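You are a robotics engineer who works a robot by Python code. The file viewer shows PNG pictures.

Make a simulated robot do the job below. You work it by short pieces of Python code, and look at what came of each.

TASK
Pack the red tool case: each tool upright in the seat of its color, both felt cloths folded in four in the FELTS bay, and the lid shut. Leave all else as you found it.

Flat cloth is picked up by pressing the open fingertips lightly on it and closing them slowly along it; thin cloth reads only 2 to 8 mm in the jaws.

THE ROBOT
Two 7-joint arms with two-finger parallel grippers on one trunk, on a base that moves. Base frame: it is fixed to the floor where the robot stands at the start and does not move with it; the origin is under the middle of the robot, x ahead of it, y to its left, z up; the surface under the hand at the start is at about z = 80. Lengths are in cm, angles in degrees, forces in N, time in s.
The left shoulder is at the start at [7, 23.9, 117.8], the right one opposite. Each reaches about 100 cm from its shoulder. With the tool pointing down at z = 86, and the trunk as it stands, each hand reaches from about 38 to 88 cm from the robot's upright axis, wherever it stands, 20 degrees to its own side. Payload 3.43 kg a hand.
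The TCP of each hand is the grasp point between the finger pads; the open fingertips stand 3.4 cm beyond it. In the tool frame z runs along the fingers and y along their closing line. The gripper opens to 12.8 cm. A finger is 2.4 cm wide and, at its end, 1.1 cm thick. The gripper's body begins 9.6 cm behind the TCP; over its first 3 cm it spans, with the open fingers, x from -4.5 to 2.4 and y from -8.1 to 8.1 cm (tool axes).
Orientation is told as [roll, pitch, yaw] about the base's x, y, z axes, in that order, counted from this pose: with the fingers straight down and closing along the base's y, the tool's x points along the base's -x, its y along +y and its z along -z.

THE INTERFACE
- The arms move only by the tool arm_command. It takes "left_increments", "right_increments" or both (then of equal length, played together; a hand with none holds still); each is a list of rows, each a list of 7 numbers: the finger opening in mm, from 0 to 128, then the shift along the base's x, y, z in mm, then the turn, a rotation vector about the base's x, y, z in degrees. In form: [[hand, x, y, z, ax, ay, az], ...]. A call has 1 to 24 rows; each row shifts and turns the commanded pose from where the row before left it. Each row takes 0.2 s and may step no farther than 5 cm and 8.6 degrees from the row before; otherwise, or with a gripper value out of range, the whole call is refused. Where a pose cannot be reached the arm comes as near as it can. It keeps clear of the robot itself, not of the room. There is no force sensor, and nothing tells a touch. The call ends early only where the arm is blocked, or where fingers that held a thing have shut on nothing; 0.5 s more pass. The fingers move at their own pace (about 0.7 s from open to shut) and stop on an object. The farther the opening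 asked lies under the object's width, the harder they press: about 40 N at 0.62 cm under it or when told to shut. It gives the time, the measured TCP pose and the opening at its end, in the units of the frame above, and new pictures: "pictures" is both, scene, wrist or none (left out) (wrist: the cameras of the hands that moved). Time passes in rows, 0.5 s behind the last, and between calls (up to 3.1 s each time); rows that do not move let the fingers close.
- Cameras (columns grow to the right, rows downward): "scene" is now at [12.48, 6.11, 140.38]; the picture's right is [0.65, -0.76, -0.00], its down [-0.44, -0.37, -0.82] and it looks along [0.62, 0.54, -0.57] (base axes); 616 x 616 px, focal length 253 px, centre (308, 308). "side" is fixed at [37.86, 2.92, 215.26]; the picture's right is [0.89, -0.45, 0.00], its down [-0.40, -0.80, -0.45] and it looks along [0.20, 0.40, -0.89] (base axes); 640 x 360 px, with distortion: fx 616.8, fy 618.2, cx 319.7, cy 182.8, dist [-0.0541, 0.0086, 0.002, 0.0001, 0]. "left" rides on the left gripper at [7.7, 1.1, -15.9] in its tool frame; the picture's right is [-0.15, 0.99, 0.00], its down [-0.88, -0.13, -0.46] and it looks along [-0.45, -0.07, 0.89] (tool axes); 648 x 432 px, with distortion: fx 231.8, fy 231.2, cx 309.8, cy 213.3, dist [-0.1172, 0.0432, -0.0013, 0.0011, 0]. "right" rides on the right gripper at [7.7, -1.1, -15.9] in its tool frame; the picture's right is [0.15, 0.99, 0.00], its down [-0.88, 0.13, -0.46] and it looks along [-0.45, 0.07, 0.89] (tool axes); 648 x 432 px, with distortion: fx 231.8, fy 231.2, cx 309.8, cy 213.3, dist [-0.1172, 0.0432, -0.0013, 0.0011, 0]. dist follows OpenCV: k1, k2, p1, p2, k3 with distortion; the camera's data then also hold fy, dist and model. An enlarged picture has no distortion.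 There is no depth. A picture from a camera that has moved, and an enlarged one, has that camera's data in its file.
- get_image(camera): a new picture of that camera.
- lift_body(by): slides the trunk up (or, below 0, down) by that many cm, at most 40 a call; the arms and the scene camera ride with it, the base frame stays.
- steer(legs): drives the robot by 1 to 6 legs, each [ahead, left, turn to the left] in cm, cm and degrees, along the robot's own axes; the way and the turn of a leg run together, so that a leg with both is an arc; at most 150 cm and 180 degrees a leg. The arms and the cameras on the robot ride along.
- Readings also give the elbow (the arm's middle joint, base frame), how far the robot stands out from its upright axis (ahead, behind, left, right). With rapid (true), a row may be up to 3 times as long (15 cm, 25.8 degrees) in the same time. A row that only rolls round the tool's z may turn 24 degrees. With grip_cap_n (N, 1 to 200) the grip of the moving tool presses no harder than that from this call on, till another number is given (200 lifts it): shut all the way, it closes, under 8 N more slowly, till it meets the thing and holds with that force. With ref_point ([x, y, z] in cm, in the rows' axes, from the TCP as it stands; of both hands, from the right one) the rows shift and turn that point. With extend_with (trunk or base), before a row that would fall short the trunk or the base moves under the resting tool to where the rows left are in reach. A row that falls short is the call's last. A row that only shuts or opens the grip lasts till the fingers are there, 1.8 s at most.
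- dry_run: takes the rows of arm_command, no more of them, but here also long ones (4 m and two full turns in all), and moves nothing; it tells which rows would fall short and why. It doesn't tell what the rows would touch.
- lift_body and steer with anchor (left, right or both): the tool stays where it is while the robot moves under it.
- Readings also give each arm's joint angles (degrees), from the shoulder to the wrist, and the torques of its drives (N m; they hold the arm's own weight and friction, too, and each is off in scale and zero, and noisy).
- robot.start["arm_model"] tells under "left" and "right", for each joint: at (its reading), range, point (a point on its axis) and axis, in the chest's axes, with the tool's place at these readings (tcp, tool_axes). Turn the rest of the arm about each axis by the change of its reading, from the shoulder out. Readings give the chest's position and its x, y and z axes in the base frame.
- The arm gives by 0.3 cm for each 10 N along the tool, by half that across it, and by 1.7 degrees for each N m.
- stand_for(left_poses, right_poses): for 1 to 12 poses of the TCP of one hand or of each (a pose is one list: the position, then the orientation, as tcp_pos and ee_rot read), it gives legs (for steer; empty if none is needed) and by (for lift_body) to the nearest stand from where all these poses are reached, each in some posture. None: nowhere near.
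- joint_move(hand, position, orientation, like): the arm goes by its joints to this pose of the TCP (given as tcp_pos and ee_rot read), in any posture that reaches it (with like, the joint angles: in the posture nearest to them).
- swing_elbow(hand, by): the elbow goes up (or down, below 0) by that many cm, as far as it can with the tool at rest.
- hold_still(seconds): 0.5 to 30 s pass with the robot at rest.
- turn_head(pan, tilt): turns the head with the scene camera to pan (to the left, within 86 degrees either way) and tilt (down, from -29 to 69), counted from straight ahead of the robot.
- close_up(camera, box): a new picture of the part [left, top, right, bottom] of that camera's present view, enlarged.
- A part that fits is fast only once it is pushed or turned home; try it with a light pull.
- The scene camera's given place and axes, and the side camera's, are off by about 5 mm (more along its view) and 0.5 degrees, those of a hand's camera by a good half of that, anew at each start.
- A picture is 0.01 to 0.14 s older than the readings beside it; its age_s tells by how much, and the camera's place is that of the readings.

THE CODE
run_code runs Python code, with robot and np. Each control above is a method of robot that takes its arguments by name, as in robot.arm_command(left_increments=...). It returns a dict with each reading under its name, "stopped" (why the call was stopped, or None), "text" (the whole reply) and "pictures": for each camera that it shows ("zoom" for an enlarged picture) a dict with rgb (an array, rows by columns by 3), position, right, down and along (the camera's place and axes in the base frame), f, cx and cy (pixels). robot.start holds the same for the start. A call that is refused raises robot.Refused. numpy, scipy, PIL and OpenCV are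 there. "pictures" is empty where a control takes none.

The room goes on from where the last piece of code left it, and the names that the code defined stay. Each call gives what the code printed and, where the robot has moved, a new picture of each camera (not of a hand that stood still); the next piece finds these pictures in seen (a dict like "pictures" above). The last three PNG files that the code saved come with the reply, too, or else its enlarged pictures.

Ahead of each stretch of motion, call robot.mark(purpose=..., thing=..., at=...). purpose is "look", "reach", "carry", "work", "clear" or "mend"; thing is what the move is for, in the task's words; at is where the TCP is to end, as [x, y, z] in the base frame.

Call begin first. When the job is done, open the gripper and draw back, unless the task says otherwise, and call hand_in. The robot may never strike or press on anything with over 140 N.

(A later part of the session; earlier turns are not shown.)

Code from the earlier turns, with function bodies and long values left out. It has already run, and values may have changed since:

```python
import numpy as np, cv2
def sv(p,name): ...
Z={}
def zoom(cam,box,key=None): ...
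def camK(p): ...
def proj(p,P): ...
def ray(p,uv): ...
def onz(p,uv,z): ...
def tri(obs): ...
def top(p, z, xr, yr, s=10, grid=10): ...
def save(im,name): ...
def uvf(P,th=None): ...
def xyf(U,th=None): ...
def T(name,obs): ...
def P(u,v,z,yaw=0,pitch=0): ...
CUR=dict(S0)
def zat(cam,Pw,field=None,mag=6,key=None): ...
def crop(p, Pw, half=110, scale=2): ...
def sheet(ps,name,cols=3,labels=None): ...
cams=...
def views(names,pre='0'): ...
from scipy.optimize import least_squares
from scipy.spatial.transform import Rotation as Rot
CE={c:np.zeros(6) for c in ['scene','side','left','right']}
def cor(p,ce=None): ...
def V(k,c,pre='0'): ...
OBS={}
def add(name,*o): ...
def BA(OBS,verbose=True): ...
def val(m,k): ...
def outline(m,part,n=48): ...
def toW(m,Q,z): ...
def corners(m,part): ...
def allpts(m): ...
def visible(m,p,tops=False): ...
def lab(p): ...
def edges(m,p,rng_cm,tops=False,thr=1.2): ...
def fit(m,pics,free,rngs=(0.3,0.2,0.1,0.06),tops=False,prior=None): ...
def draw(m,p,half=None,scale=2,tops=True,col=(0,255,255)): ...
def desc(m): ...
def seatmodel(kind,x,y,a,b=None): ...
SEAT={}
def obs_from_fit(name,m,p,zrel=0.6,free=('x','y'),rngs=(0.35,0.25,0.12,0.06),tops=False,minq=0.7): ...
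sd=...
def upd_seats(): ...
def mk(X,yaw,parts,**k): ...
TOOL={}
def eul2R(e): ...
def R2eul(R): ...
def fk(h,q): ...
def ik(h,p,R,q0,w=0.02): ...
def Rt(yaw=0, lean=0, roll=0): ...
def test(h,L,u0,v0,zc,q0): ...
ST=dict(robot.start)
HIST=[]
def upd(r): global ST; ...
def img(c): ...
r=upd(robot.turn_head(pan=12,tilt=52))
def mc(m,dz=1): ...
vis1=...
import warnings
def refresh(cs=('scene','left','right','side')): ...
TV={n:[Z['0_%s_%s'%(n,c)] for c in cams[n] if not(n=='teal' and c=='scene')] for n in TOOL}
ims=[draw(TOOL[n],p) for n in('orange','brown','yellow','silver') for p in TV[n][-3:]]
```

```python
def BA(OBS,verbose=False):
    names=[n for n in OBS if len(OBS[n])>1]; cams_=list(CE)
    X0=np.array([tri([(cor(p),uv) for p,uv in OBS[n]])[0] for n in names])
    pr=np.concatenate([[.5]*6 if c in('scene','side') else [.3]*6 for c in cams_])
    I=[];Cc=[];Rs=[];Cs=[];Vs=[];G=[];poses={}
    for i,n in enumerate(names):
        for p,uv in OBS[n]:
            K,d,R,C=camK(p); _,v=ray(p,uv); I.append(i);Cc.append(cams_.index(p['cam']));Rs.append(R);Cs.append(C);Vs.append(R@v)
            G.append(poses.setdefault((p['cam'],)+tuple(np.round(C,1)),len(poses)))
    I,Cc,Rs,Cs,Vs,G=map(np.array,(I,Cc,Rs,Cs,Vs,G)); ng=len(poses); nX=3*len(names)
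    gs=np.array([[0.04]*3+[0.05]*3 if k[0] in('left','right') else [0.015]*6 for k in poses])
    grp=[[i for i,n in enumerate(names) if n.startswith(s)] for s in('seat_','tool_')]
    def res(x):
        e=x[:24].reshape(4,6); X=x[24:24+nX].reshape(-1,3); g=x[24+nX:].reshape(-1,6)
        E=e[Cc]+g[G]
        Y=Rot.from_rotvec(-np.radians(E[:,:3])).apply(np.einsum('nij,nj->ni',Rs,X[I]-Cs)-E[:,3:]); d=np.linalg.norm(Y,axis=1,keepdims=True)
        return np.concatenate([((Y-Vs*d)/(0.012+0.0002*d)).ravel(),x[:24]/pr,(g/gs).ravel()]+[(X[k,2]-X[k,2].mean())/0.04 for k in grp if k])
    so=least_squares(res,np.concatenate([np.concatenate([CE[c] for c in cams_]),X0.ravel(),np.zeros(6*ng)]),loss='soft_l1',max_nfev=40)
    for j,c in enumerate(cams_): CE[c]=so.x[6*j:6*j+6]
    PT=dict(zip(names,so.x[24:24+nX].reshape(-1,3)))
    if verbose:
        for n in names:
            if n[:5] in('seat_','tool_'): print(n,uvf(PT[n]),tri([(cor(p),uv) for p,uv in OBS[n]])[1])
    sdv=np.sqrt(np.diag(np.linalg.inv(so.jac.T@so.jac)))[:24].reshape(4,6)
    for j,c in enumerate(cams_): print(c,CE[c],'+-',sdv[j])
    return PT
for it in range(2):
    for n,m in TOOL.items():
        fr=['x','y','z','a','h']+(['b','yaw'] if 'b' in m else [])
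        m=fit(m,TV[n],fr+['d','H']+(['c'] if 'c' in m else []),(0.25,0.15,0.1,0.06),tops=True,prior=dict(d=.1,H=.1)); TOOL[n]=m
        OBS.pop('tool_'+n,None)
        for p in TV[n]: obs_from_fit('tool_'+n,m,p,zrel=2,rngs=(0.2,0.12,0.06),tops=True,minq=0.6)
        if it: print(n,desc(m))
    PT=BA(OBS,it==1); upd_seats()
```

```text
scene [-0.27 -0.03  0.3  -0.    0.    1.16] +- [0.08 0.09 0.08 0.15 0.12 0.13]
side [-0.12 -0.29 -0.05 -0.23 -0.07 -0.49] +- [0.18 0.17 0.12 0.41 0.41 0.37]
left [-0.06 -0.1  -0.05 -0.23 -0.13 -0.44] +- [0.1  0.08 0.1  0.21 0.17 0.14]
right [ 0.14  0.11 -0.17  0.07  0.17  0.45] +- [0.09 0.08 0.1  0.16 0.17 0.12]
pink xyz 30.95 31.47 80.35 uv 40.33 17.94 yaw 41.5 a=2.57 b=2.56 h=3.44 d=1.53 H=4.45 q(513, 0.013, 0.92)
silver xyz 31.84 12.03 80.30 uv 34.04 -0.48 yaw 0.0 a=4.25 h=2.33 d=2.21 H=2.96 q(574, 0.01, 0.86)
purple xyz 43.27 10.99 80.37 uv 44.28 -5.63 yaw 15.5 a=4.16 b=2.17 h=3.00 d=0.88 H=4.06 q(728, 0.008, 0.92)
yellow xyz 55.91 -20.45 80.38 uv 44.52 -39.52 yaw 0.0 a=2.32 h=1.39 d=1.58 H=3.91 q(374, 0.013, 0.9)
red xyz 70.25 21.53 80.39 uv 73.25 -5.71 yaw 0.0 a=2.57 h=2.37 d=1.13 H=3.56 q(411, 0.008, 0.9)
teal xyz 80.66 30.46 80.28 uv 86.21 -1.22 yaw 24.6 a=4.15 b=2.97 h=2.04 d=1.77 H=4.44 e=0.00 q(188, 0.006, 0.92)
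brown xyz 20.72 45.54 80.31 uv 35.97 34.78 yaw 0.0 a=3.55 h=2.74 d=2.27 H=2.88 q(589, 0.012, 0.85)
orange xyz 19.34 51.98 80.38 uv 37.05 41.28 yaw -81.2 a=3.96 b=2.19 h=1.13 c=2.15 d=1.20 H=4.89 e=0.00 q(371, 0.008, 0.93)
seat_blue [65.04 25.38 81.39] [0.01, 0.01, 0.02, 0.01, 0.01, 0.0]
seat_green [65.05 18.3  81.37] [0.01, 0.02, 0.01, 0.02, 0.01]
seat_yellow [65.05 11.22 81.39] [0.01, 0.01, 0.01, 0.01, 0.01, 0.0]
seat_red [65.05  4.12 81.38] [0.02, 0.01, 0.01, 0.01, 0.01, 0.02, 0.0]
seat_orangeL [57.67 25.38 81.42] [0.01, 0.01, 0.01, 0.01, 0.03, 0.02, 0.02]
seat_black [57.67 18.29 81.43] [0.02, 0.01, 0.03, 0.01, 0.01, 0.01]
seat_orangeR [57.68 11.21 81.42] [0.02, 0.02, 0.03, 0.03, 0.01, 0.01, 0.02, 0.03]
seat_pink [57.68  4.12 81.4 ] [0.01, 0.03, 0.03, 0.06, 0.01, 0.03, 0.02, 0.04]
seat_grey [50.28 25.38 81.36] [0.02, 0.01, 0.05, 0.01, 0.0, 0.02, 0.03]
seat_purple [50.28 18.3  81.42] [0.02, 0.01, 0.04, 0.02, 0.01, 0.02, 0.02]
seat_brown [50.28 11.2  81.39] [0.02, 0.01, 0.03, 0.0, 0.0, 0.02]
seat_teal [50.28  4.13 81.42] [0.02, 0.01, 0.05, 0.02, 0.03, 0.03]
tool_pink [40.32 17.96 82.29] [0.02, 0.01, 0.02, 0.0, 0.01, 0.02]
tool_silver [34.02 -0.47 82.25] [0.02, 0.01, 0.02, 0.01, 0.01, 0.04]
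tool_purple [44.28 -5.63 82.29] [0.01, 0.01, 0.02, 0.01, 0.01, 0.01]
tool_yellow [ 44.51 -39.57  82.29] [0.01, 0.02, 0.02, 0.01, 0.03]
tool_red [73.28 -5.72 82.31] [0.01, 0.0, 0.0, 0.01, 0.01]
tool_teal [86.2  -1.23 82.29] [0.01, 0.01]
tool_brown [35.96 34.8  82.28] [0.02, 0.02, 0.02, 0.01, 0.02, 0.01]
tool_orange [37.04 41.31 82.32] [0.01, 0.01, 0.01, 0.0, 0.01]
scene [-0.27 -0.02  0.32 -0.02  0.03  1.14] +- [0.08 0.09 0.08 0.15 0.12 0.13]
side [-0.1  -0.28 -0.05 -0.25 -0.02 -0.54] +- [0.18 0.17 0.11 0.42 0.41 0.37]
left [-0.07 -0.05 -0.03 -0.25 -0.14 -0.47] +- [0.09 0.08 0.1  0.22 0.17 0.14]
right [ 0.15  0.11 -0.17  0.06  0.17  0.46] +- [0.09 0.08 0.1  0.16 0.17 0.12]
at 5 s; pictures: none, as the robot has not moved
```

```python
def chest():
    return np.array(ST['chest position']),np.array(ST['chest axes']).T
def Rw(yaw=0,lean=0,roll=0): return Rot.from_euler('z',21.5,degrees=True).as_matrix()@Rt(yaw,lean,roll)
def ikw(h,P,R,q0,w=0.02):
    c,A=chest(); q,e,pts=ik(h,A.T@(np.array(P)-c),A.T@R,np.array(q0,float),w); return q,e,uvf(pts@A.T+c)
for name,(u,v,z,yaw,lean) in dict(orangeH=(37,41.3,96,77,0),orange=(37,41.3,86.3,77,0),brown=(36,34.8,85.3,45,0),brownH=(36,34.8,93,45,0),pink=(40.3,18,85.3,20,0),pinkH=(40.3,18,93,20,0),sOL=(57.7,25.2,87,0,0),sPink=(57.7,4,86,0,0),sBrown=(50.3,11,86,0,0),handle=(76,24,114,0,20),shut=(41,24,88,0,40),shut2=(42,24,89,0,20)).items():
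    for q0 in ([60,50,-60,125,-90,80,-60],[90,40,-40,125,-45,70,-40]):
        q,e,pts=ikw('left',xyf([u,v,z]),Rw(yaw,lean),q0); print(name,'%.2f'%e,q.round(0),pts[3].round(0))
def pose(h): return np.array(ST[h+'_tcp_pos'],float),eul2R(ST[h+'_ee_rot'])
p,R=pose('left'); d=(xyf([37,41.3,96])-p)*10
print(robot.dry_run(left_increments=[[60,*d,0,0,77]])['text'])
```

```text
orangeH 1.66 [ 53.  90. -67. 142. -99.  82. -50.] [ 16.  67. 125.]
orangeH 1.66 [ 59.  90. -73. 142. -99.  82. -50.] [ 16.  67. 125.]
orange 0.00 [  42.   85.  -75.  140. -118.   73.  -45.] [ 18.  67. 121.]
orange 0.00 [  47.   85.  -80.  140. -118.   72.  -44.] [ 18.  67. 122.]
brown 1.43 [  44.   75.  -78.  142. -122.   79.  -67.] [ 23.  65. 116.]
brown 1.43 [  51.   75.  -86.  142. -122.   77.  -65.] [ 24.  65. 117.]
brownH 4.17 [  54.   78.  -73.  142. -104.   85.  -71.] [ 23.  66. 120.]
brownH 4.17 [  66.   78.  -86.  142. -104.   82.  -71.] [ 24.  66. 121.]
pink 0.00 [  53.   44.  -83.  141. -122.   98.  -67.] [ 39.  52. 106.]
pink 0.00 [  60.   44.  -93.  141. -121.   92.  -63.] [ 42.  52. 109.]
pinkH 2.06 [  65.   43.  -81.  142. -106.   99.  -63.] [ 44.  51. 112.]
pinkH 2.06 [  73.   43.  -91.  142. -105.   92.  -61.] [ 45.  51. 116.]
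sOL 0.00 [  63.   48.  -79.  115. -110.   89. -115.] [ 41.  54. 113.]
sOL 0.00 [  71.   49.  -89.  115. -107.   83. -113.] [ 42.  55. 116.]
sPink 0.00 [  68.   22.  -87.  106. -111.   91.  -97.] [ 51.  37. 110.]
sPink 0.00 [  77.   21.  -98.  106. -106.   81.  -93.] [ 53.  37. 116.]
sBrown 0.00 [  63.   32.  -86.  123. -115.   93.  -91.] [ 47.  45. 109.]
sBrown 0.00 [  72.   32.  -97.  123. -112.   85.  -87.] [ 49.  45. 114.]
handle 0.00 [  89.   40.  -72.   97. -106.   96. -126.] [ 48.  49. 126.]
handle 0.00 [  96.   41.  -82.   97. -101.   89. -125.] [ 47.  50. 130.]
shut 9.62 [  83.   23. -145.  142. -162.   98.  -38.] [ 52.  39. 118.]
shut 9.62 [  83.   23. -145.  142. -162.   98.  -38.] [ 52.  39. 118.]
shut2 5.86 [  85.   50. -122.  142. -137.   74.  -77.] [ 42.  55. 122.]
shut2 5.86 [  93.   46. -133.  142. -138.   69.  -71.] [ 45.  53. 125.]
left hand would fall short: row 1 (row 1: joint 4 at its end (1 is at the shoulder); short by 2.7 cm and 5.0 degrees; the last pose is in reach with the trunk moved by 5.0 cm; with extend_with the robot looks for a place from which the rows are in reach)
at 5 s; pictures: scene, side
```

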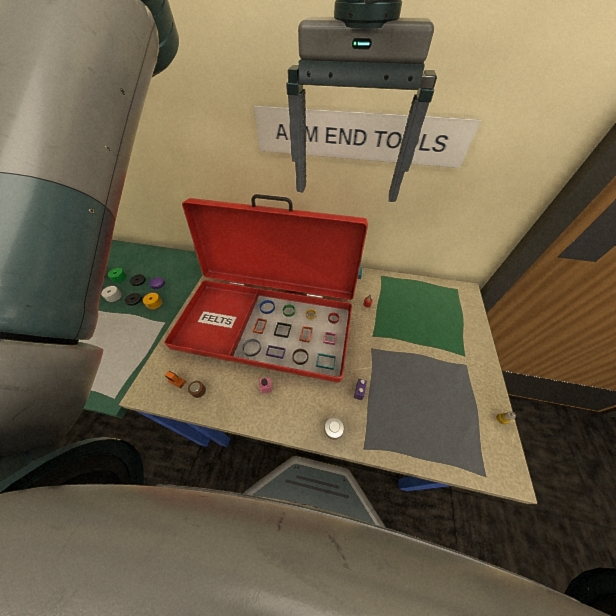

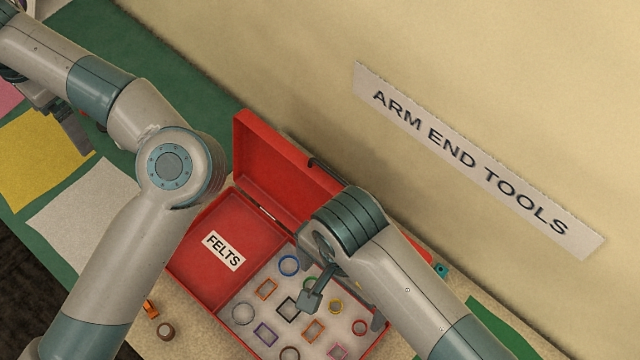

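```python
from scipy.spatial.transform import Slerp
GR={'left':128.,'right':128.}
def dense(h,wps,start=None,blend=4.0):
    p,R=start if start is not None else pose(h)
    pts=[(np.array(p),R,GR[h],None)]
    for w in wps:
        pts.append((np.array(w['p'],float) if w.get('p') is not None else pts[-1][0],w['R'] if w.get('R') is not None else pts[-1][1],w['g'] if w.get('g') is not None else pts[-1][2],w.get('v',4.0)))
    n=len(pts)-1; sl=Slerp(np.arange(n+1),Rot.from_matrix([a[1] for a in pts])); Pp=np.array([a[0] for a in pts]); G=np.array([a[2] for a in pts],float)
    t=np.linspace(0,n,200*n+1); Q=np.stack([np.interp(t,np.arange(n+1),Pp[:,k]) for k in range(3)],1)
    L=np.linalg.norm(np.diff(Pp,axis=0),axis=1)
    for i in range(1,n):
        b=min(wps[i-1].get('b',blend),0.45*L[i-1],0.45*L[i])
        if b<0.05: continue
        t0,t1=i-b/L[i-1],i+b/L[i]; k=(t>t0)&(t<t1)
        s=np.where(t[k]<i,(t[k]-t0)/(i-t0)*.5,.5+(t[k]-i)/(t1-i)*.5)[:,None]
        A=Pp[i]+(Pp[i-1]-Pp[i])*b/L[i-1];B=Pp[i]+(Pp[i+1]-Pp[i])*b/L[i]
        Q[k]=(1-s)**2*A+2*s*(1-s)*Pp[i]+s*s*B
    Rr=sl(t); g=np.interp(t,np.arange(n+1),G); v=np.array([pts[min(int(a)+1,n)][3] for a in t[:-1]])
    ds=np.maximum.reduce([np.linalg.norm(np.diff(Q,axis=0),axis=1)/v,np.degrees((Rr[1:]*Rr[:-1].inv()).magnitude())/7.8,abs(np.diff(g))/35.])+1e-9
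    return t,Q,sl,g,np.concatenate([[0],np.cumsum(ds)])
def rows_for(h,wps,N=None,start=None,ramp=1.5):
    t,Q,sl,g,S=dense(h,wps,start); L=S[-1]
    n0=max(int(np.ceil(L+ramp)),1) if L>0.3 else 1; N=max(N or 0,n0)
    tt=np.linspace(0,N,50*N+1); vel=np.minimum(1,np.minimum(tt,N-tt)/min(ramp,N/2)); s=np.concatenate([[0],np.cumsum((vel[1:]+vel[:-1])/2)]); s=s[::50]/s[-1]*L
    ti=np.interp(s,S,t); ti[-1]=t[-1]; P_=np.stack([np.interp(ti,t,Q[:,k]) for k in range(3)],1); Rr=sl(ti); gi=np.interp(ti,t,g)
    return [[float(np.clip(gi[k+1],0,128)),*map(float,(P_[k+1]-P_[k])*10),*map(float,np.degrees((Rr[k+1]*Rr[k].inv()).as_rotvec()))] for k in range(N)]
def run_rows(rows,dry=False,**kw):
    N=max(len(v) for v in rows.values())
    for h,v in rows.items(): v+= [[v[-1][0],0,0,0,0,0,0]]*(N-len(v))
    if dry:
        k=int(np.ceil(N/24)); a={}
        for h,v in rows.items():
            a[h+'_increments']=[[v[min(i+k,N)-1][0],*map(float,np.sum([x[1:4] for x in v[i:i+k]],0)),*map(float,np.sum([x[4:7] for x in v[i:i+k]],0))] for i in range(0,N,k)]
        print('dry',N,'rows:',robot.dry_run(**a)['text']); return
    nc=int(np.ceil(N/24)); step=int(np.ceil(N/nc))
    for i in range(0,N,step):
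        r=upd(robot.arm_command(**{h+'_increments':v[i:i+step] for h,v in rows.items()},**kw))
        for h,v in rows.items(): GR[h]=v[min(i+step,N)-1][0]
        if r['stopped'] or 'short' in r['text']: print(r['text']); break
    for h in rows: show(h)
    return r
def show(h):
    p,R=pose(h); e=R2eul(Rot.from_euler('z',-21.5,degrees=True).as_matrix()@R)
    print(h,'uvz',uvf(p),'rpy(table)',e.round(1),'w',ST[h+'_gripper_width'],'q',np.round(ST[h+'_joint angles']),'elbow',uvf(ST[h+'_elbow']).round(0),'t',ST['t'])
def move(left=None,right=None,dry=False,sync=False,**kw):
    W={h:w for h,w in(('left',left),('right',right)) if w}
    rows={h:rows_for(h,w) for h,w in W.items()}
    if sync:
        N=max(len(v) for v in rows.values()); rows={h:rows_for(h,w,N) for h,w in W.items()}
    return run_rows(rows,dry,**kw)
def W(u,v,z,R=None,g=None,**k): return dict(p=xyf([u,v,z]),R=R,g=g,**k)
def mark(purpose,thing,at): robot.mark(purpose=purpose,thing=thing,at=[round(float(a),1) for a in at])
m=TOOL['orange']; Ph=np.array([m['x'],m['y'],94.]); Rh=Rw(m['yaw']-21.5+180)
mark('reach','orange tool',Ph)
upd(robot.lift_body(by=15))
q,e,pts=ikw('left',Ph,Rh,[45,65,-60,125,-110,75,-45]); print(q,e,pts[3])
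r=upd(robot.joint_move(hand='left',position=Ph.tolist(),orientation=R2eul(Rh).tolist(),like=q.tolist())); print(r['text']); show('left')
move(right=[W(44.5,-39.6,94,Rw(0),45)],dry=True)
```

```text
[  29.47   79.71  -71.52  132.9  -127.25   67.97  -43.74] 0.0004623996663612872 [ 19.11  66.02 132.06]
t: 18.5
left_tcp_pos: [19.34, 51.99, 94.0]
left_ee_rot: [0.0, -0.1, 98.7]
left_gripper_width: 12.81
left_joint angles: [25.2, 79.5, -66.8, 133.6, -127.7, 69.1, -43.9]
left_joint torques: [4.64, 15.98, 5.97, 3.9, -0.08, -0.02, -0.01]
left_elbow: [-6.9, 68.2, 131.7]
right_tcp_pos: [52.1, 25.53, 142.98]
right_ee_rot: [-0.1, 0.1, 21.5]
right_gripper_width: 12.81
right_joint angles: [119.0, 10.7, -88.3, 91.0, -61.3, 96.1, -97.7]
right_joint torques: [29.24, 1.88, 9.7, -2.82, 0.0, -0.15, -0.04]
right_elbow: [57.0, -7.9, 161.6]
trunk travel left (down, up): [-88.9, 5.1]
robot x, y, heading: [5.39, 2.57, 21.6]
stands out: [57.0, 30.0, 73.0, 34.0]
chest position: [5.53, 2.94, 140.83]
chest axes: [[0.9305, 0.3662, -0.0031], [-0.3663, 0.9305, -0.0018], [0.0022, 0.0029, 1.0]]
head pan, tilt: [12.1, 52.0]
left uvz [37.05 41.28 94.  ] rpy(table) [-0.  -0.1 77.2] w 12.81 q [  25.   80.  -67.  134. -128.   69.  -44.] elbow [ 19.  66. 132.] t 18.5
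dry 19 rows: every row is in reach
at 18 s; pictures: scene, right, left, side
```

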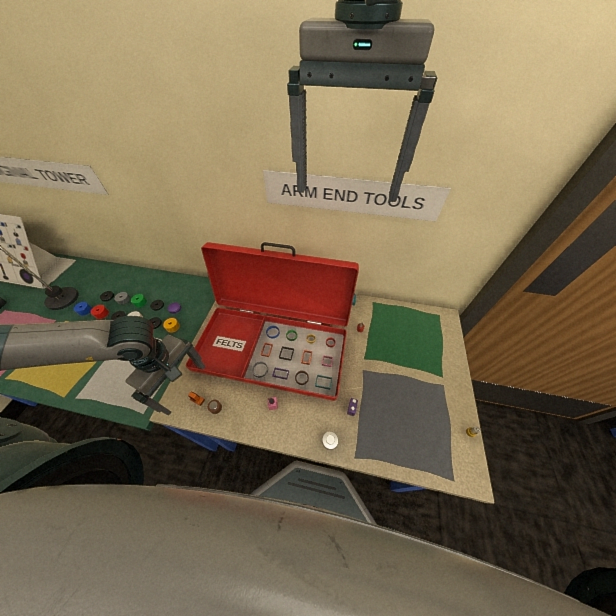

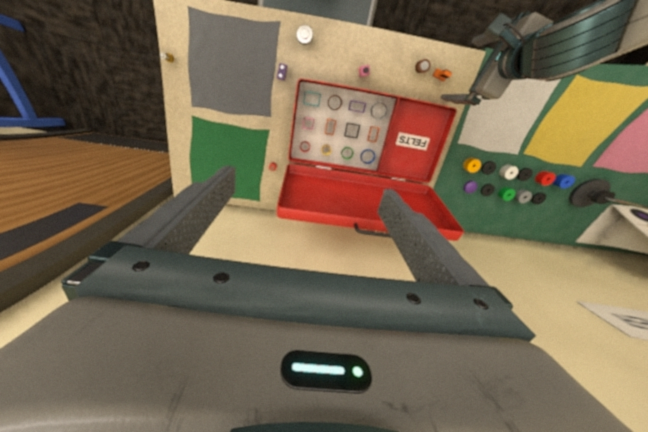

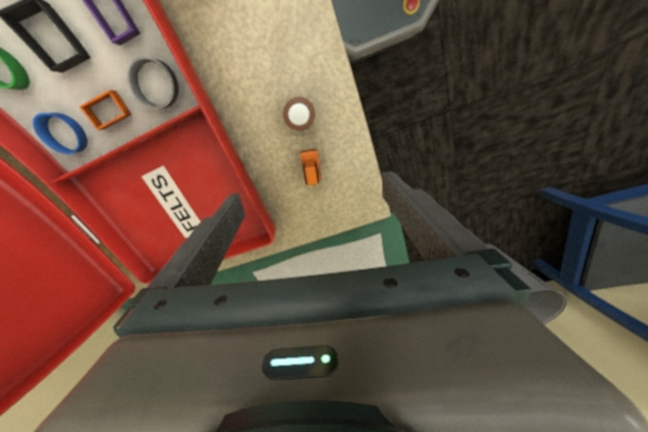

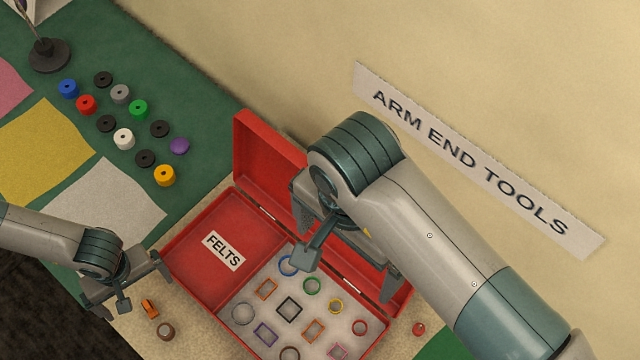

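```python
def look_tool(n,c,addobs=True,free=('x','y'),rngs=(0.4,0.25,0.12,0.06)):
    m=TOOL[n]; p=zat(c,mc(m,2),field=9); TV.setdefault(n,[]).append(p)
    mm=obs_from_fit('tool_'+n if addobs else 'junk',m,p,zrel=2,free=free,rngs=rngs,tops=True,minq=0.6); OBS.pop('junk',None)
    print(c,n,'d',(uvf(mc(mm))-uvf(mc(m))),'yaw %.1f'%mm['yaw'],mm['q']); return mm,p
def look_seat(n,c,addobs=True,rngs=(0.35,0.25,0.12,0.06)):
    m=SEAT[n]; p=zat(c,mc(m,0.6),field=9)
    mm=obs_from_fit('seat_'+n if addobs else 'junk',m,p,rngs=rngs); OBS.pop('junk',None)
    print(c,'seat',n,'d',(uvf(mc(mm))-uvf(mc(m))),mm['q']); return mm,p
for m in SEAT.values():
    if m['kind']=='c': pass
sd.update(blue=(4.2,4.2),green=(3.43,3.43),yellow=(2.63,2.63),red=(2.85,2.85),grey=(4.62,4.62),brown=(3.83,3.83))
def upd_seats():
    for n,m in SEAT.items():
        X=PT['seat_'+n]; m.update(x=X[0],y=X[1],z=X[2]-0.6,a=sd[n][0],b=sd[n][1],t=0.25,h=1.2 if m['kind']=='c' else 1.12)
upd_seats()
refresh(); ims=[]
for n in('orange','brown'):
    mm,p=look_tool(n,'left'); ims.append(draw(TOOL[n],p))
for n in('grey','orangeL','blue','black'):
    mm,p=look_seat(n,'left'); ims.append(draw(SEAT[n],p,tops=False))
for n in('grey','blue','teal','red'):
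    look_seat(n,'scene'); look_seat(n,'right')
PT=BA(OBS); upd_seats()
sheet(ims,'a.png',3)
save(zoom('left',[160,130,460,330])['rgb'],'b.png')
```

```text
left orange d [0.03 0.02 0.  ] yaw -81.2 (36, 0.007, 0.97)
left brown d [0.24 0.01 0.  ] yaw 0.0 (89, 0.006, 0.99)
left seat grey d [ 0.22 -0.01  0.  ] (37, 0.006, 0.92)
left seat orangeL d [ 0.26 -0.02  0.  ] (75, 0.004, 0.99)
left seat blue d [ 0.19 -0.03  0.  ] (18, 0.007, 1.0)
left seat black d [ 0.29 -0.03  0.  ] (63, 0.007, 1.0)
scene seat grey d [-0.07 -0.05  0.  ] (47, 0.023, 0.64)
right seat grey d [-0.02 -0.06  0.  ] (49, 0.015, 0.65)
scene seat blue d [-0.09 -0.06  0.  ] (38, 0.01, 0.89)
right seat blue d [-0.05 -0.04  0.  ] (44, 0.007, 0.93)
scene seat teal d [-0.   -0.03  0.  ] (72, 0.005, 0.9)
right seat teal d [ 0. -0.  0.] (30, 0.007, 0.83)
scene seat red d [-0.06 -0.03  0.  ] (51, 0.009, 0.94)
right seat red d [-0.03 -0.02  0.  ] (32, 0.006, 0.88)
scene [-0.19 -0.05  0.31 -0.04  0.01  1.18] +- [0.07 0.08 0.08 0.1  0.11 0.11]
side [-0.04 -0.24 -0.1  -0.35 -0.04 -0.53] +- [0.17 0.17 0.11 0.43 0.41 0.26]
left [-0.14  0.   -0.02 -0.19 -0.12 -0.5 ] +- [0.08 0.07 0.09 0.08 0.09 0.12]
right [ 0.07  0.13 -0.18  0.13  0.22  0.44] +- [0.08 0.07 0.09 0.1  0.12 0.12]
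at 18 s; pictures: a.png, b.png
```

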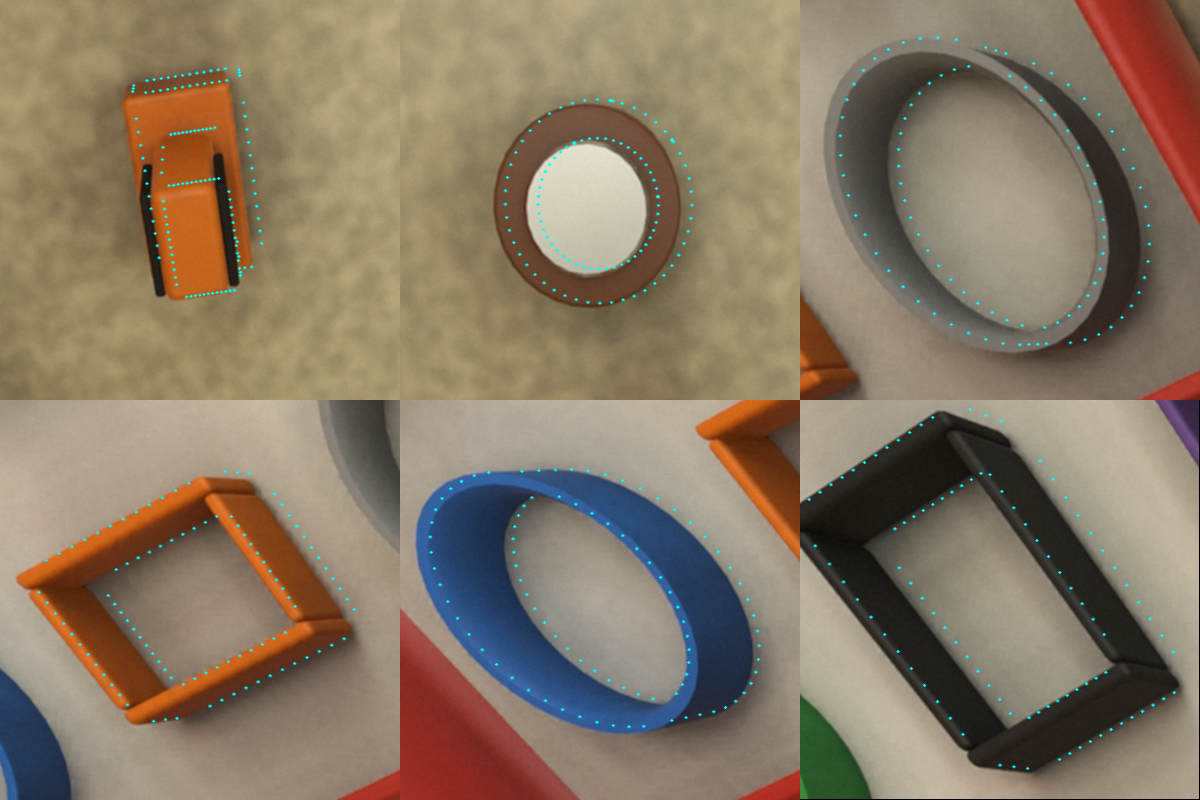

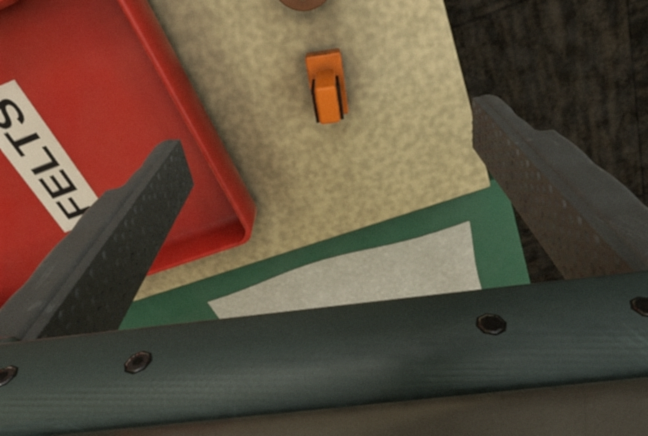

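```python
def tool2w(h,X):
    p,R=pose(h); return np.asarray(X,float)@R.T+p
ims=[];FT={}
for h in('left','right'):
    for sgn in(-1,1):
        X=tool2w(h,[0,sgn*6.6,2.6]); p=zat(h,X); q=crop(p,X,150,2); FT[h,sgn]=q; im=q['rgb'].copy()
        for x in(-1.2,1.2):
            for y in(6.405,7.505):
                for z in(3.4,2.4,1.4):
                    a,b=proj(cor(q),tool2w(h,[x,sgn*y,z])); cv2.circle(im,(int(a),int(b)),2,(0,255,255),-1)
        ims.append(cv2.convertScaleAbs(im,alpha=1.5))
sheet(ims,'a.png',2)
```

```text
at 18 s; pictures: a.png
```

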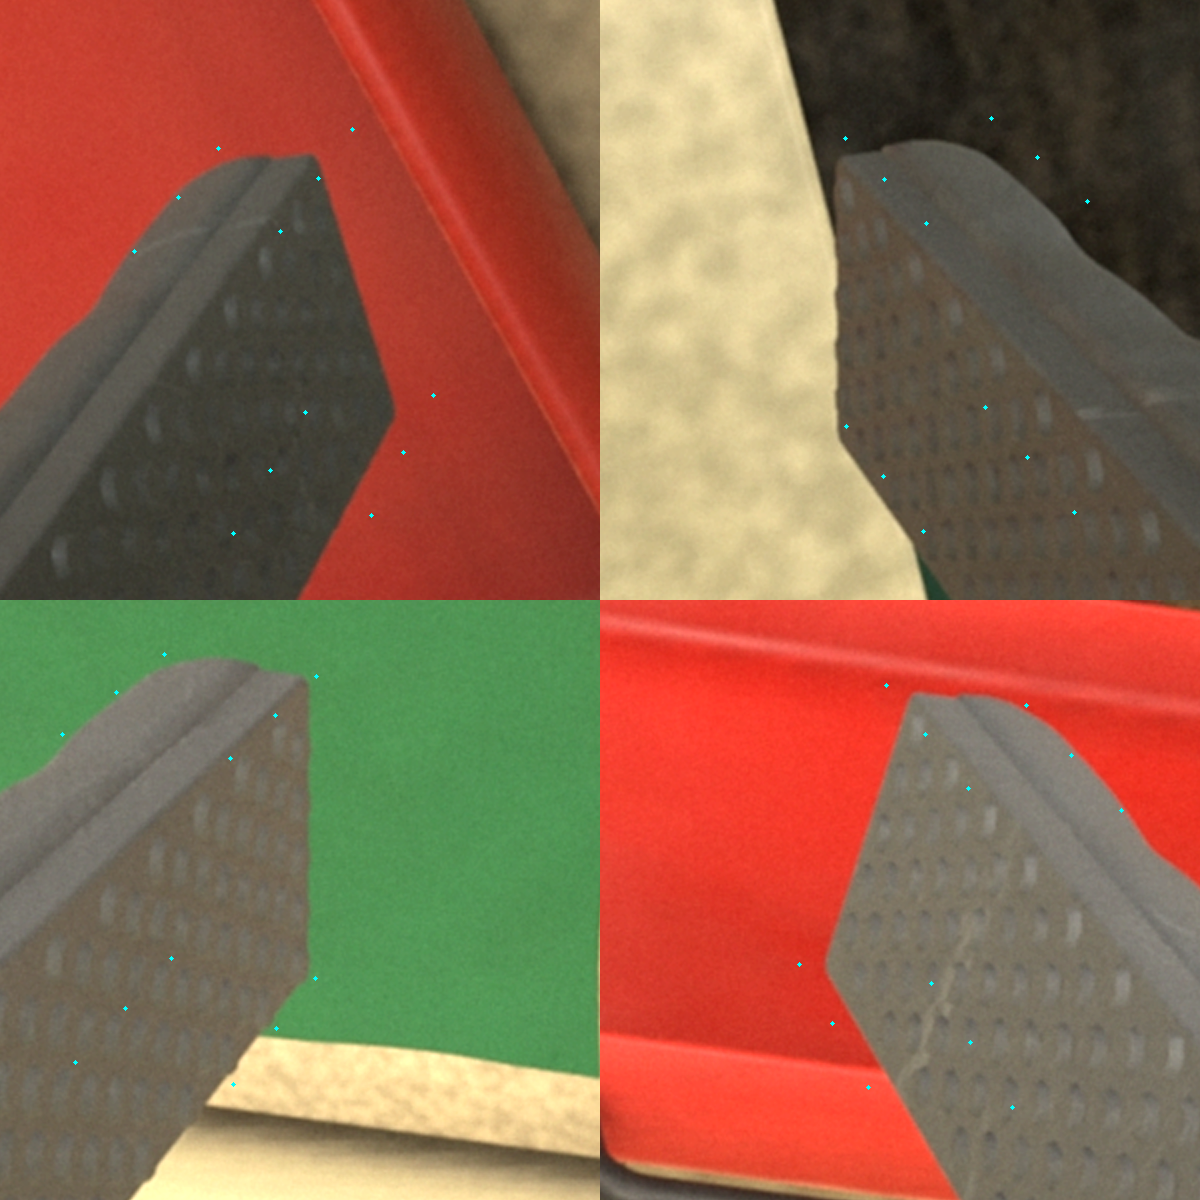

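```python
FOBS=[]
for h,sgn,sx,uv in [('left',-1,1,(316,155)),('left',-1,-1,(394,412)),('left',1,1,(238,157)),('left',1,-1,(238,437)),('right',-1,1,(307,78)),('right',-1,-1,(309,372)),('right',1,1,(312,93)),('right',1,-1,(226,370))]:
    q=FT[h,sgn]; K,d,R,C=camK(q); _,v=ray(q,uv); p,Rt_=pose(h)
    FOBS.append((list(CE).index(h),R@Rt_,Rt_.T@(C-p),R@v,sx,sgn))
def BA(OBS,verbose=False):
    names=[n for n in OBS if len(OBS[n])>1]; cams_=list(CE)
    X0=np.array([tri([(cor(p),uv) for p,uv in OBS[n]])[0] for n in names])
    pr=np.concatenate([[.5]*6 if c in('scene','side') else [.3]*6 for c in cams_])
    I=[];Cc=[];Rs=[];Cs=[];Vs=[];G=[];poses={}
    for i,n in enumerate(names):
        for p,uv in OBS[n]:
            K,d,R,C=camK(p); _,v=ray(p,uv); I.append(i);Cc.append(cams_.index(p['cam']));Rs.append(R);Cs.append(C);Vs.append(R@v)
            G.append(poses.setdefault((p['cam'],)+tuple(np.round(C,1)),len(poses)))
    I,Cc,Rs,Cs,Vs,G=map(np.array,(I,Cc,Rs,Cs,Vs,G)); ng=len(poses); nX=3*len(names)
    gs=np.array([[0.06]*3+[0.07]*3 if k[0] in('left','right') else [0.03]*6 for k in poses])
    grp=[[i for i,n in enumerate(names) if n.startswith(s)] for s in('seat_','tool_')]
    Fc,FR,FC,FV,Fsx,Fsy=[np.array(a) for a in zip(*FOBS)]
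    def res(x):
        e=x[:24].reshape(4,6); X=x[24:24+nX].reshape(-1,3); g=x[24+nX:-3].reshape(-1,6); f=x[-3:]
        E=e[Cc]+g[G]
        Y=Rot.from_rotvec(-np.radians(E[:,:3])).apply(np.einsum('nij,nj->ni',Rs,X[I]-Cs)-E[:,3:]); d=np.linalg.norm(Y,axis=1,keepdims=True)
        XF=np.stack([Fsx*(1.2+f[0]),Fsy*(6.405+f[1]),np.full(len(Fsx),3.4+f[2])],1); E=e[Fc]
        YF=Rot.from_rotvec(-np.radians(E[:,:3])).apply(np.einsum('nij,nj->ni',FR,XF-FC)-E[:,3:]); dF=np.linalg.norm(YF,axis=1,keepdims=True)
        return np.concatenate([((Y-Vs*d)/(0.012+0.0002*d)).ravel(),((YF-FV*dF)/0.02).ravel(),f/0.1,x[:24]/pr,(g/gs).ravel()]+[(X[k,2]-X[k,2].mean())/0.04 for k in grp if k])
    so=least_squares(res,np.concatenate([np.concatenate([CE[c] for c in cams_]),X0.ravel(),np.zeros(6*ng+3)]),loss='soft_l1',max_nfev=40)
    for j,c in enumerate(cams_): CE[c]=so.x[6*j:6*j+6]
    PT=dict(zip(names,so.x[24:24+nX].reshape(-1,3)))
    if verbose:
        for n in names:
            if n[:5] in('seat_','tool_'): print(n,uvf(PT[n]),tri([(cor(p),uv) for p,uv in OBS[n]])[1])
        for k,i in poses.items(): print(k[0],np.array(k[1:]),so.x[24+nX+6*i:24+nX+6*i+6])
    sdv=np.sqrt(np.diag(np.linalg.inv(so.jac.T@so.jac)))[:24].reshape(4,6)
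    for j,c in enumerate(cams_): print(c,CE[c],'+-',sdv[j])
    print('finger',so.x[-3:])
    return PT
def upd_tools(names=None):
    for n,m in TOOL.items():
        if 'tool_'+n in PT and not m.get('moved'): X=PT['tool_'+n]; m.update(x=X[0],y=X[1],z=X[2]-2)
OBS['tool_orange'].pop(); TV['orange'].pop()
PT=BA(OBS); upd_seats(); upd_tools()
TOOL['orange']['x']+=0.1
mm,p=look_tool('orange','left',free=('x','y','yaw')); 
PT=BA(OBS,True); upd_seats(); upd_tools()
mm=fit(TOOL['orange'],[p],['x','y','yaw'],(0.2,0.12,0.06),True); print(desc(mm)); print(desc(TOOL['orange']))
sheet([draw(mm,p)],'a.png')
```

```text
scene [-0.25 -0.03  0.3  -0.05  0.11  1.19] +- [0.07 0.07 0.06 0.09 0.11 0.13]
side [-0.09 -0.28 -0.08 -0.21 -0.08 -0.66] +- [0.18 0.16 0.09 0.4  0.41 0.22]
left [-0.11 -0.01 -0.03  0.01 -0.24 -0.36] +- [0.09 0.07 0.06 0.03 0.06 0.15]
right [ 0.16  0.12 -0.2   0.06  0.25  0.6 ] +- [0.08 0.07 0.06 0.03 0.06 0.15]
finger [-0.04  0.07 -0.05]
left orange d [-0.13 -0.01  0.  ] yaw -81.1 (54, 0.007, 0.96)
seat_blue [65.18 25.48 81.08] [0.07, 0.04, 0.07, 0.02, 0.02, 0.02, 0.09, 0.09]
seat_green [65.19 18.39 81.07] [0.05, 0.0, 0.01, 0.02, 0.05]
seat_yellow [65.19 11.28 81.09] [0.05, 0.02, 0.03, 0.01, 0.03, 0.05]
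seat_red [65.2   4.16 81.08] [0.07, 0.04, 0.02, 0.02, 0.01, 0.04, 0.05, 0.06, 0.05]
seat_orangeL [57.79 25.49 81.11] [0.05, 0.01, 0.07, 0.01, 0.05, 0.03, 0.04, 0.1]
seat_black [57.79 18.37 81.13] [0.06, 0.01, 0.07, 0.02, 0.04, 0.07, 0.11]
seat_orangeR [57.8  11.27 81.12] [0.07, 0.01, 0.06, 0.05, 0.01, 0.03, 0.05, 0.01]
seat_pink [57.8   4.15 81.1 ] [0.05, 0.02, 0.06, 0.04, 0.01, 0.04, 0.06, 0.03]
seat_grey [50.36 25.48 81.05] [0.07, 0.03, 0.11, 0.0, 0.02, 0.05, 0.04, 0.11]
seat_purple [50.37 18.38 81.12] [0.07, 0.02, 0.06, 0.02, 0.03, 0.06, 0.02]
seat_brown [50.37 11.26 81.09] [0.05, 0.01, 0.04, 0.01, 0.05, 0.04]
seat_teal [50.39  4.16 81.11] [0.08, 0.02, 0.08, 0.02, 0.05, 0.02, 0.03, 0.04]
tool_pink [40.38 18.04 81.98] [0.05, 0.01, 0.04, 0.01, 0.06, 0.01]
tool_silver [34.06 -0.46 81.94] [0.05, 0.01, 0.04, 0.01, 0.05, 0.04]
tool_purple [44.36 -5.64 81.99] [0.05, 0.01, 0.03, 0.01, 0.06, 0.04]
tool_yellow [ 44.61 -39.7   81.99] [0.04, 0.02, 0.05, 0.0, 0.06]
tool_red [73.46 -5.71 82.01] [0.03, 0.02, 0.01, 0.02, 0.03]
tool_teal [86.42 -1.2  81.98] [0.0, 0.0]
tool_brown [36.   34.93 81.97] [0.06, 0.02, 0.02, 0.01, 0.01, 0.02, 0.09]
tool_orange [37.07 41.46 82.01] [0.04, 0.01, 0.03, 0.02, 0.01, 0.07]
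scene [ 12.5   6.1 140.4] [-0.02  0.   -0.01  0.    0.02 -0.  ]
right [ 44.3   3.  135.9] [ 0.01 -0.01 -0.    0.   -0.02 -0.01]
left [ 34.2  61.6 135. ] [ 0.01 -0.03 -0.02 -0.08  0.02 -0.01]
side [ 37.9   2.9 215.3] [-0. -0. -0. -0. -0. -0.]
scene [ 16.8   9.  145.9] [-0.    0.    0.    0.   -0.    0.01]
right [ 45.4  21.5 144. ] [ 0.01  0.01  0.01  0.02 -0.01  0.02]
scene [ 16.6   9.1 160.9] [ 0.03 -0.01  0.01 -0.   -0.01 -0.  ]
right [ 45.3  21.6 158.9] [-0.01  0.02  0.02  0.01  0.02 -0.04]
left [ 14.5  72.5 143. ] [-0.01 -0.02 -0.02 -0.03 -0.   -0.02]
left [ 19.5  44.2 109.9] [-0.02  0.01 -0.   -0.02  0.03  0.07]
scene [-0.25 -0.03  0.3  -0.05  0.11  1.19] +- [0.07 0.07 0.06 0.09 0.11 0.13]
side [-0.09 -0.29 -0.08 -0.21 -0.08 -0.66] +- [0.18 0.16 0.09 0.39 0.41 0.22]
left [-0.11 -0.01 -0.03  0.01 -0.24 -0.36] +- [0.09 0.07 0.06 0.03 0.06 0.15]
right [ 0.16  0.12 -0.2   0.06  0.25  0.6 ] +- [0.08 0.07 0.06 0.03 0.05 0.15]
finger [-0.04  0.07 -0.05]
xyz 19.28 52.11 80.01 uv 37.04 41.41 yaw -81.1 a=3.96 b=2.19 h=1.13 c=2.15 d=1.20 H=4.89 e=0.00 q(49, 0.005, 0.98)
xyz 19.30 52.16 80.01 uv 37.07 41.46 yaw -81.2 a=3.96 b=2.19 h=1.13 c=2.15 d=1.20 H=4.89 e=0.00 q(371, 0.008, 0.93)
at 18 s; pictures: a.png
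```

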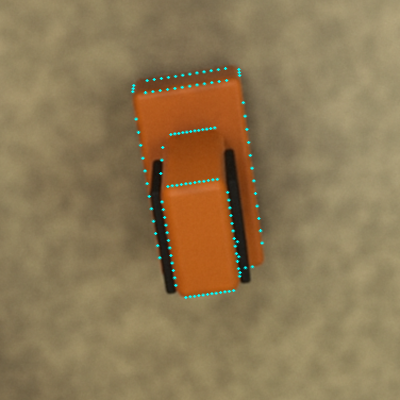

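```python
def grip_rows(h,g,n=1): return [[g,0,0,0,0,0,0] for _ in range(n)]
def grab(h,n,m,tip,R,open_mm,via=None,cap=25,label=None):
    # tip: fingertip height over the tool's bottom
    c=np.array([m['x'],m['y'],m['z']+tip]); P_=c-R[:,2]*3.4
    mark('reach',label or n+' tool',P_)
    w=(via or [])+[dict(p=P_-R[:,2]*3.5,R=R,g=open_mm,v=3.5,b=1.5),dict(p=P_,v=2.0)]
    rows=rows_for(h,w)+grip_rows(h,open_mm)+grip_rows(h,0)
    return run_rows({h:rows},grip_cap_n=cap)
TOOL['orange'].update(x=mm['x'],y=mm['y'],yaw=mm['yaw'])
grab('left','orange',TOOL['orange'],2.6,Rw(mm['yaw']-21.5+180),34)
refresh(['left','scene'])
mm,p=look_tool('orange','left',addobs=False,free=('x','y','yaw'),rngs=(0.2,0.12,0.06))
sheet([draw(mm,p,half=210,scale=1.5),draw(mm,zat('scene',mc(mm,2)),half=105,scale=3)],'a.png')
```

```text
left uvz [37.05 41.39 86.05] rpy(table) [ 0.1  0.2 77.5] w 1.49 q [  23.   74.  -73.  124. -134.   62.  -44.] elbow [ 20.  65. 127.] t 22.6
left orange d [0.04 0.02 0.  ] yaw -81.3 (51, 0.004, 1.0)
at 23 s; pictures: scene, left, side, a.png
```

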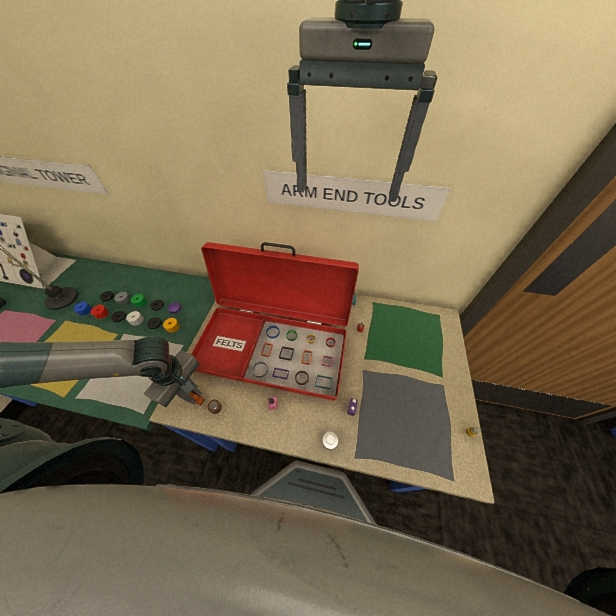

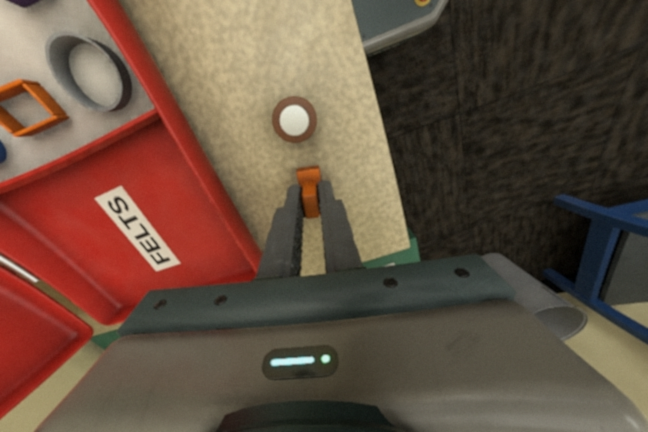

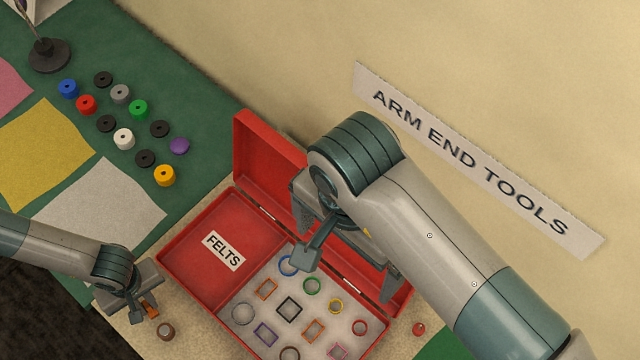

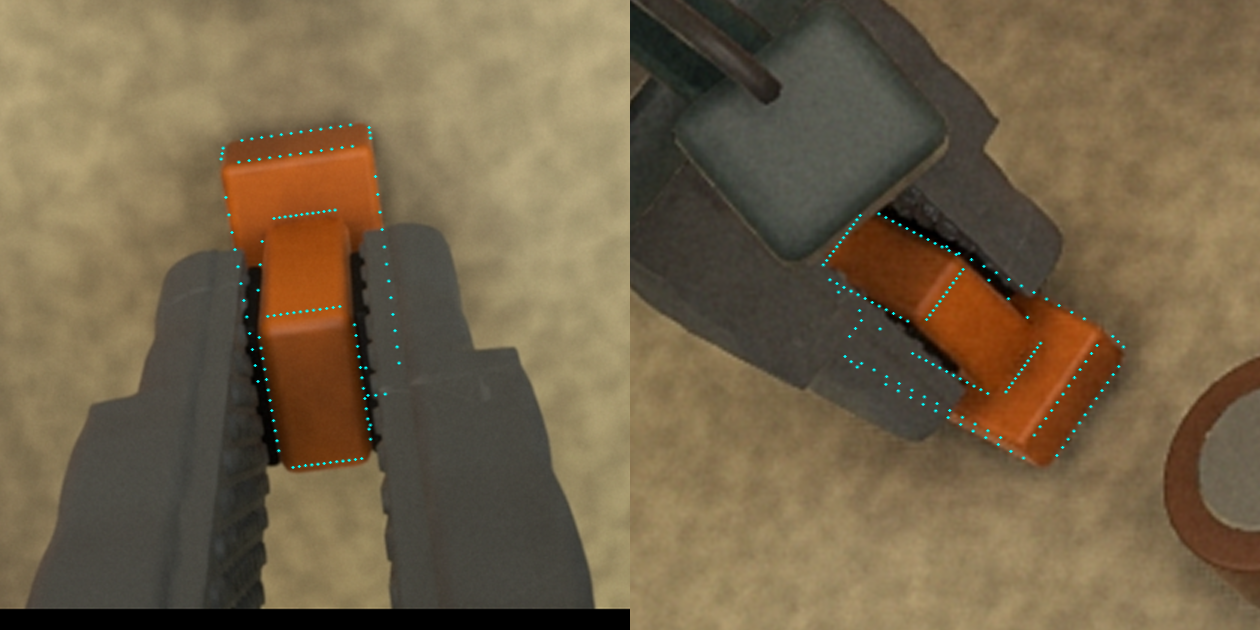

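```python
HELD={}
def Rz(a): return Rot.from_euler('z',a,degrees=True).as_matrix()
def mR(m): return Rz(m['yaw'])@Rot.from_rotvec(np.radians([m.get('tx',0),m.get('ty',0),0])).as_matrix()
def hold(h,n,m):
    p,R=pose(h); HELD[h]=dict(n=n,t=R.T@(np.array([m['x'],m['y'],m['z']])-p),R=R.T@mR(m)); TOOL[n]['moved']=True
    print('in hand',HELD[h]['t'])
def held_model(h):
    p,R=pose(h); H=HELD[h]; m=dict(TOOL[H['n']]); X=p+R@H['t']; M=R@H['R']
    yaw=np.degrees(np.arctan2(M[1,0]-M[0,1],M[0,0]+M[1,1])); rv=np.degrees(Rot.from_matrix(Rz(-yaw)@M).as_rotvec())
    m.update(x=X[0],y=X[1],z=X[2],yaw=yaw,tx=rv[0],ty=rv[1]); return m
def hand_for(h,X,yaw):
    H=HELD[h]; R=Rz(yaw)@H['R'].T; return np.array(X,float)-R@H['t'],R
def carry(h,X,yaw,zclear=86.5,label=None,via=None,dry=False):
    m=held_model(h); p,R=pose(h); P1,R1=hand_for(h,X,yaw)
    if not dry: mark('carry',label or HELD[h]['n']+' tool',P1)
    w=[dict(p=p+[0,0,zclear-m['z']],R=R,v=3.0,b=2.5)]+(via or [])+[dict(p=P1+[0,0,zclear-X[2]],R=R1,v=4.5,b=2.5),dict(p=P1,v=2.0)]
    return move(**{h:w},dry=dry)
hold('left','orange',mm)
s=SEAT['orangeL']; X=[s['x'],s['y'],s['z']+1.8]
carry('left',X,-158.5,dry=True)
```

```text
in hand [-0.07 -0.03  6.04]
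dry 16 rows: every row is in reach
at 23 s; pictures: scene, side
```

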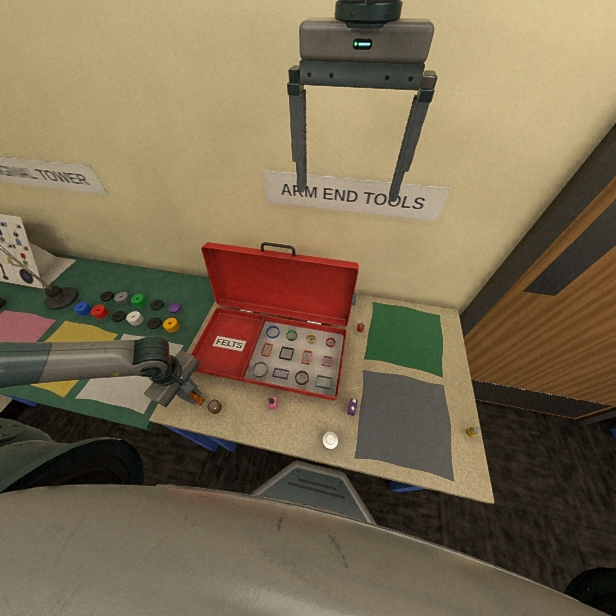

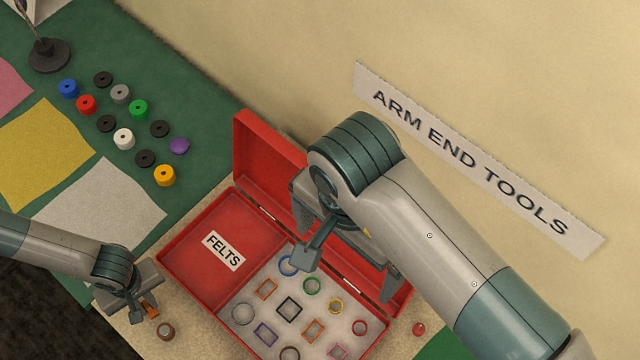

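```python
def check(h,sn,others=(),extra=('scene',),name='a.png',free=('x','y','yaw')):
    refresh([h]+list(extra)); m=held_model(h); s=SEAT[sn]; ims=[]
    p=zat(h,mc(m,0.5),mag=5)
    mm=fit(m,[p],list(free),(0.15,0.1,0.06),True); print('tool vs expected',uvf(mc(mm))-uvf(mc(m)),'dyaw %.1f'%(mm['yaw']-m['yaw']),'tilt %.1f %.1f'%(m['tx'],m['ty']),mm['q'])
    ds=[]
    for o in others:
        so,_=look_seat(o,h,addobs=True); ds.append(mc(so)-mc(SEAT[o]))
    d=np.median(ds,0) if ds else np.zeros(3)
    s2=dict(s); s2['x']+=d[0]; s2['y']+=d[1]
    print('seat shift',uvf(d),' tool->seat (u,v,z)',uvf(mc(s2))-uvf(mc(mm)),'yaw off %.1f'%((21.5-mm['yaw']+45)%90-45))
    for q,half,sc in [(p,200,1.6)]+[(zat(c,mc(m,1)),80,4) for c in extra]:
        q=crop(cor(q),mc(m,0.5),half,sc); im=q['rgb'].copy()
        for mod,col,tp in((mm,(0,255,255),True),(s2,(255,255,0),True)):
            Pp,_=allpts(mod)
            for a,b in proj(q,Pp[visible(mod,q,tp)]): cv2.circle(im,(int(round(a*16)),int(round(b*16))),14,col,-1,cv2.LINE_AA,4)
        ims.append(im)
    sheet(ims,name,2); return mm,s2
carry('left',X,-158.5)
mm,s2=check('left','orangeL',['grey','black','purple'])
```

```text
left uvz [57.68 25.5  88.32] rpy(table) [-0.1  0.   0.4] w 1.49 q [  50.   45.  -79.  104. -122.   79. -120.] elbow [ 38.  52. 120.] t 26.3
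tool vs expected [ 0.1  -0.02  0.  ] dyaw 0.7 tilt 0.2 0.2 (39, 0.01, 0.9)
left seat grey d [0.08 0.13 0.  ] (18, 0.008, 1.0)
left seat black d [0.04 0.07 0.  ] (81, 0.005, 1.0)
left seat purple d [0.04 0.04 0.  ] (49, 0.005, 0.98)
seat shift [0.05 0.06 0.  ]  tool->seat (u,v,z) [-0.01  0.1  -1.77] yaw off -0.8
at 26 s; pictures: scene, left, side, a.png
```

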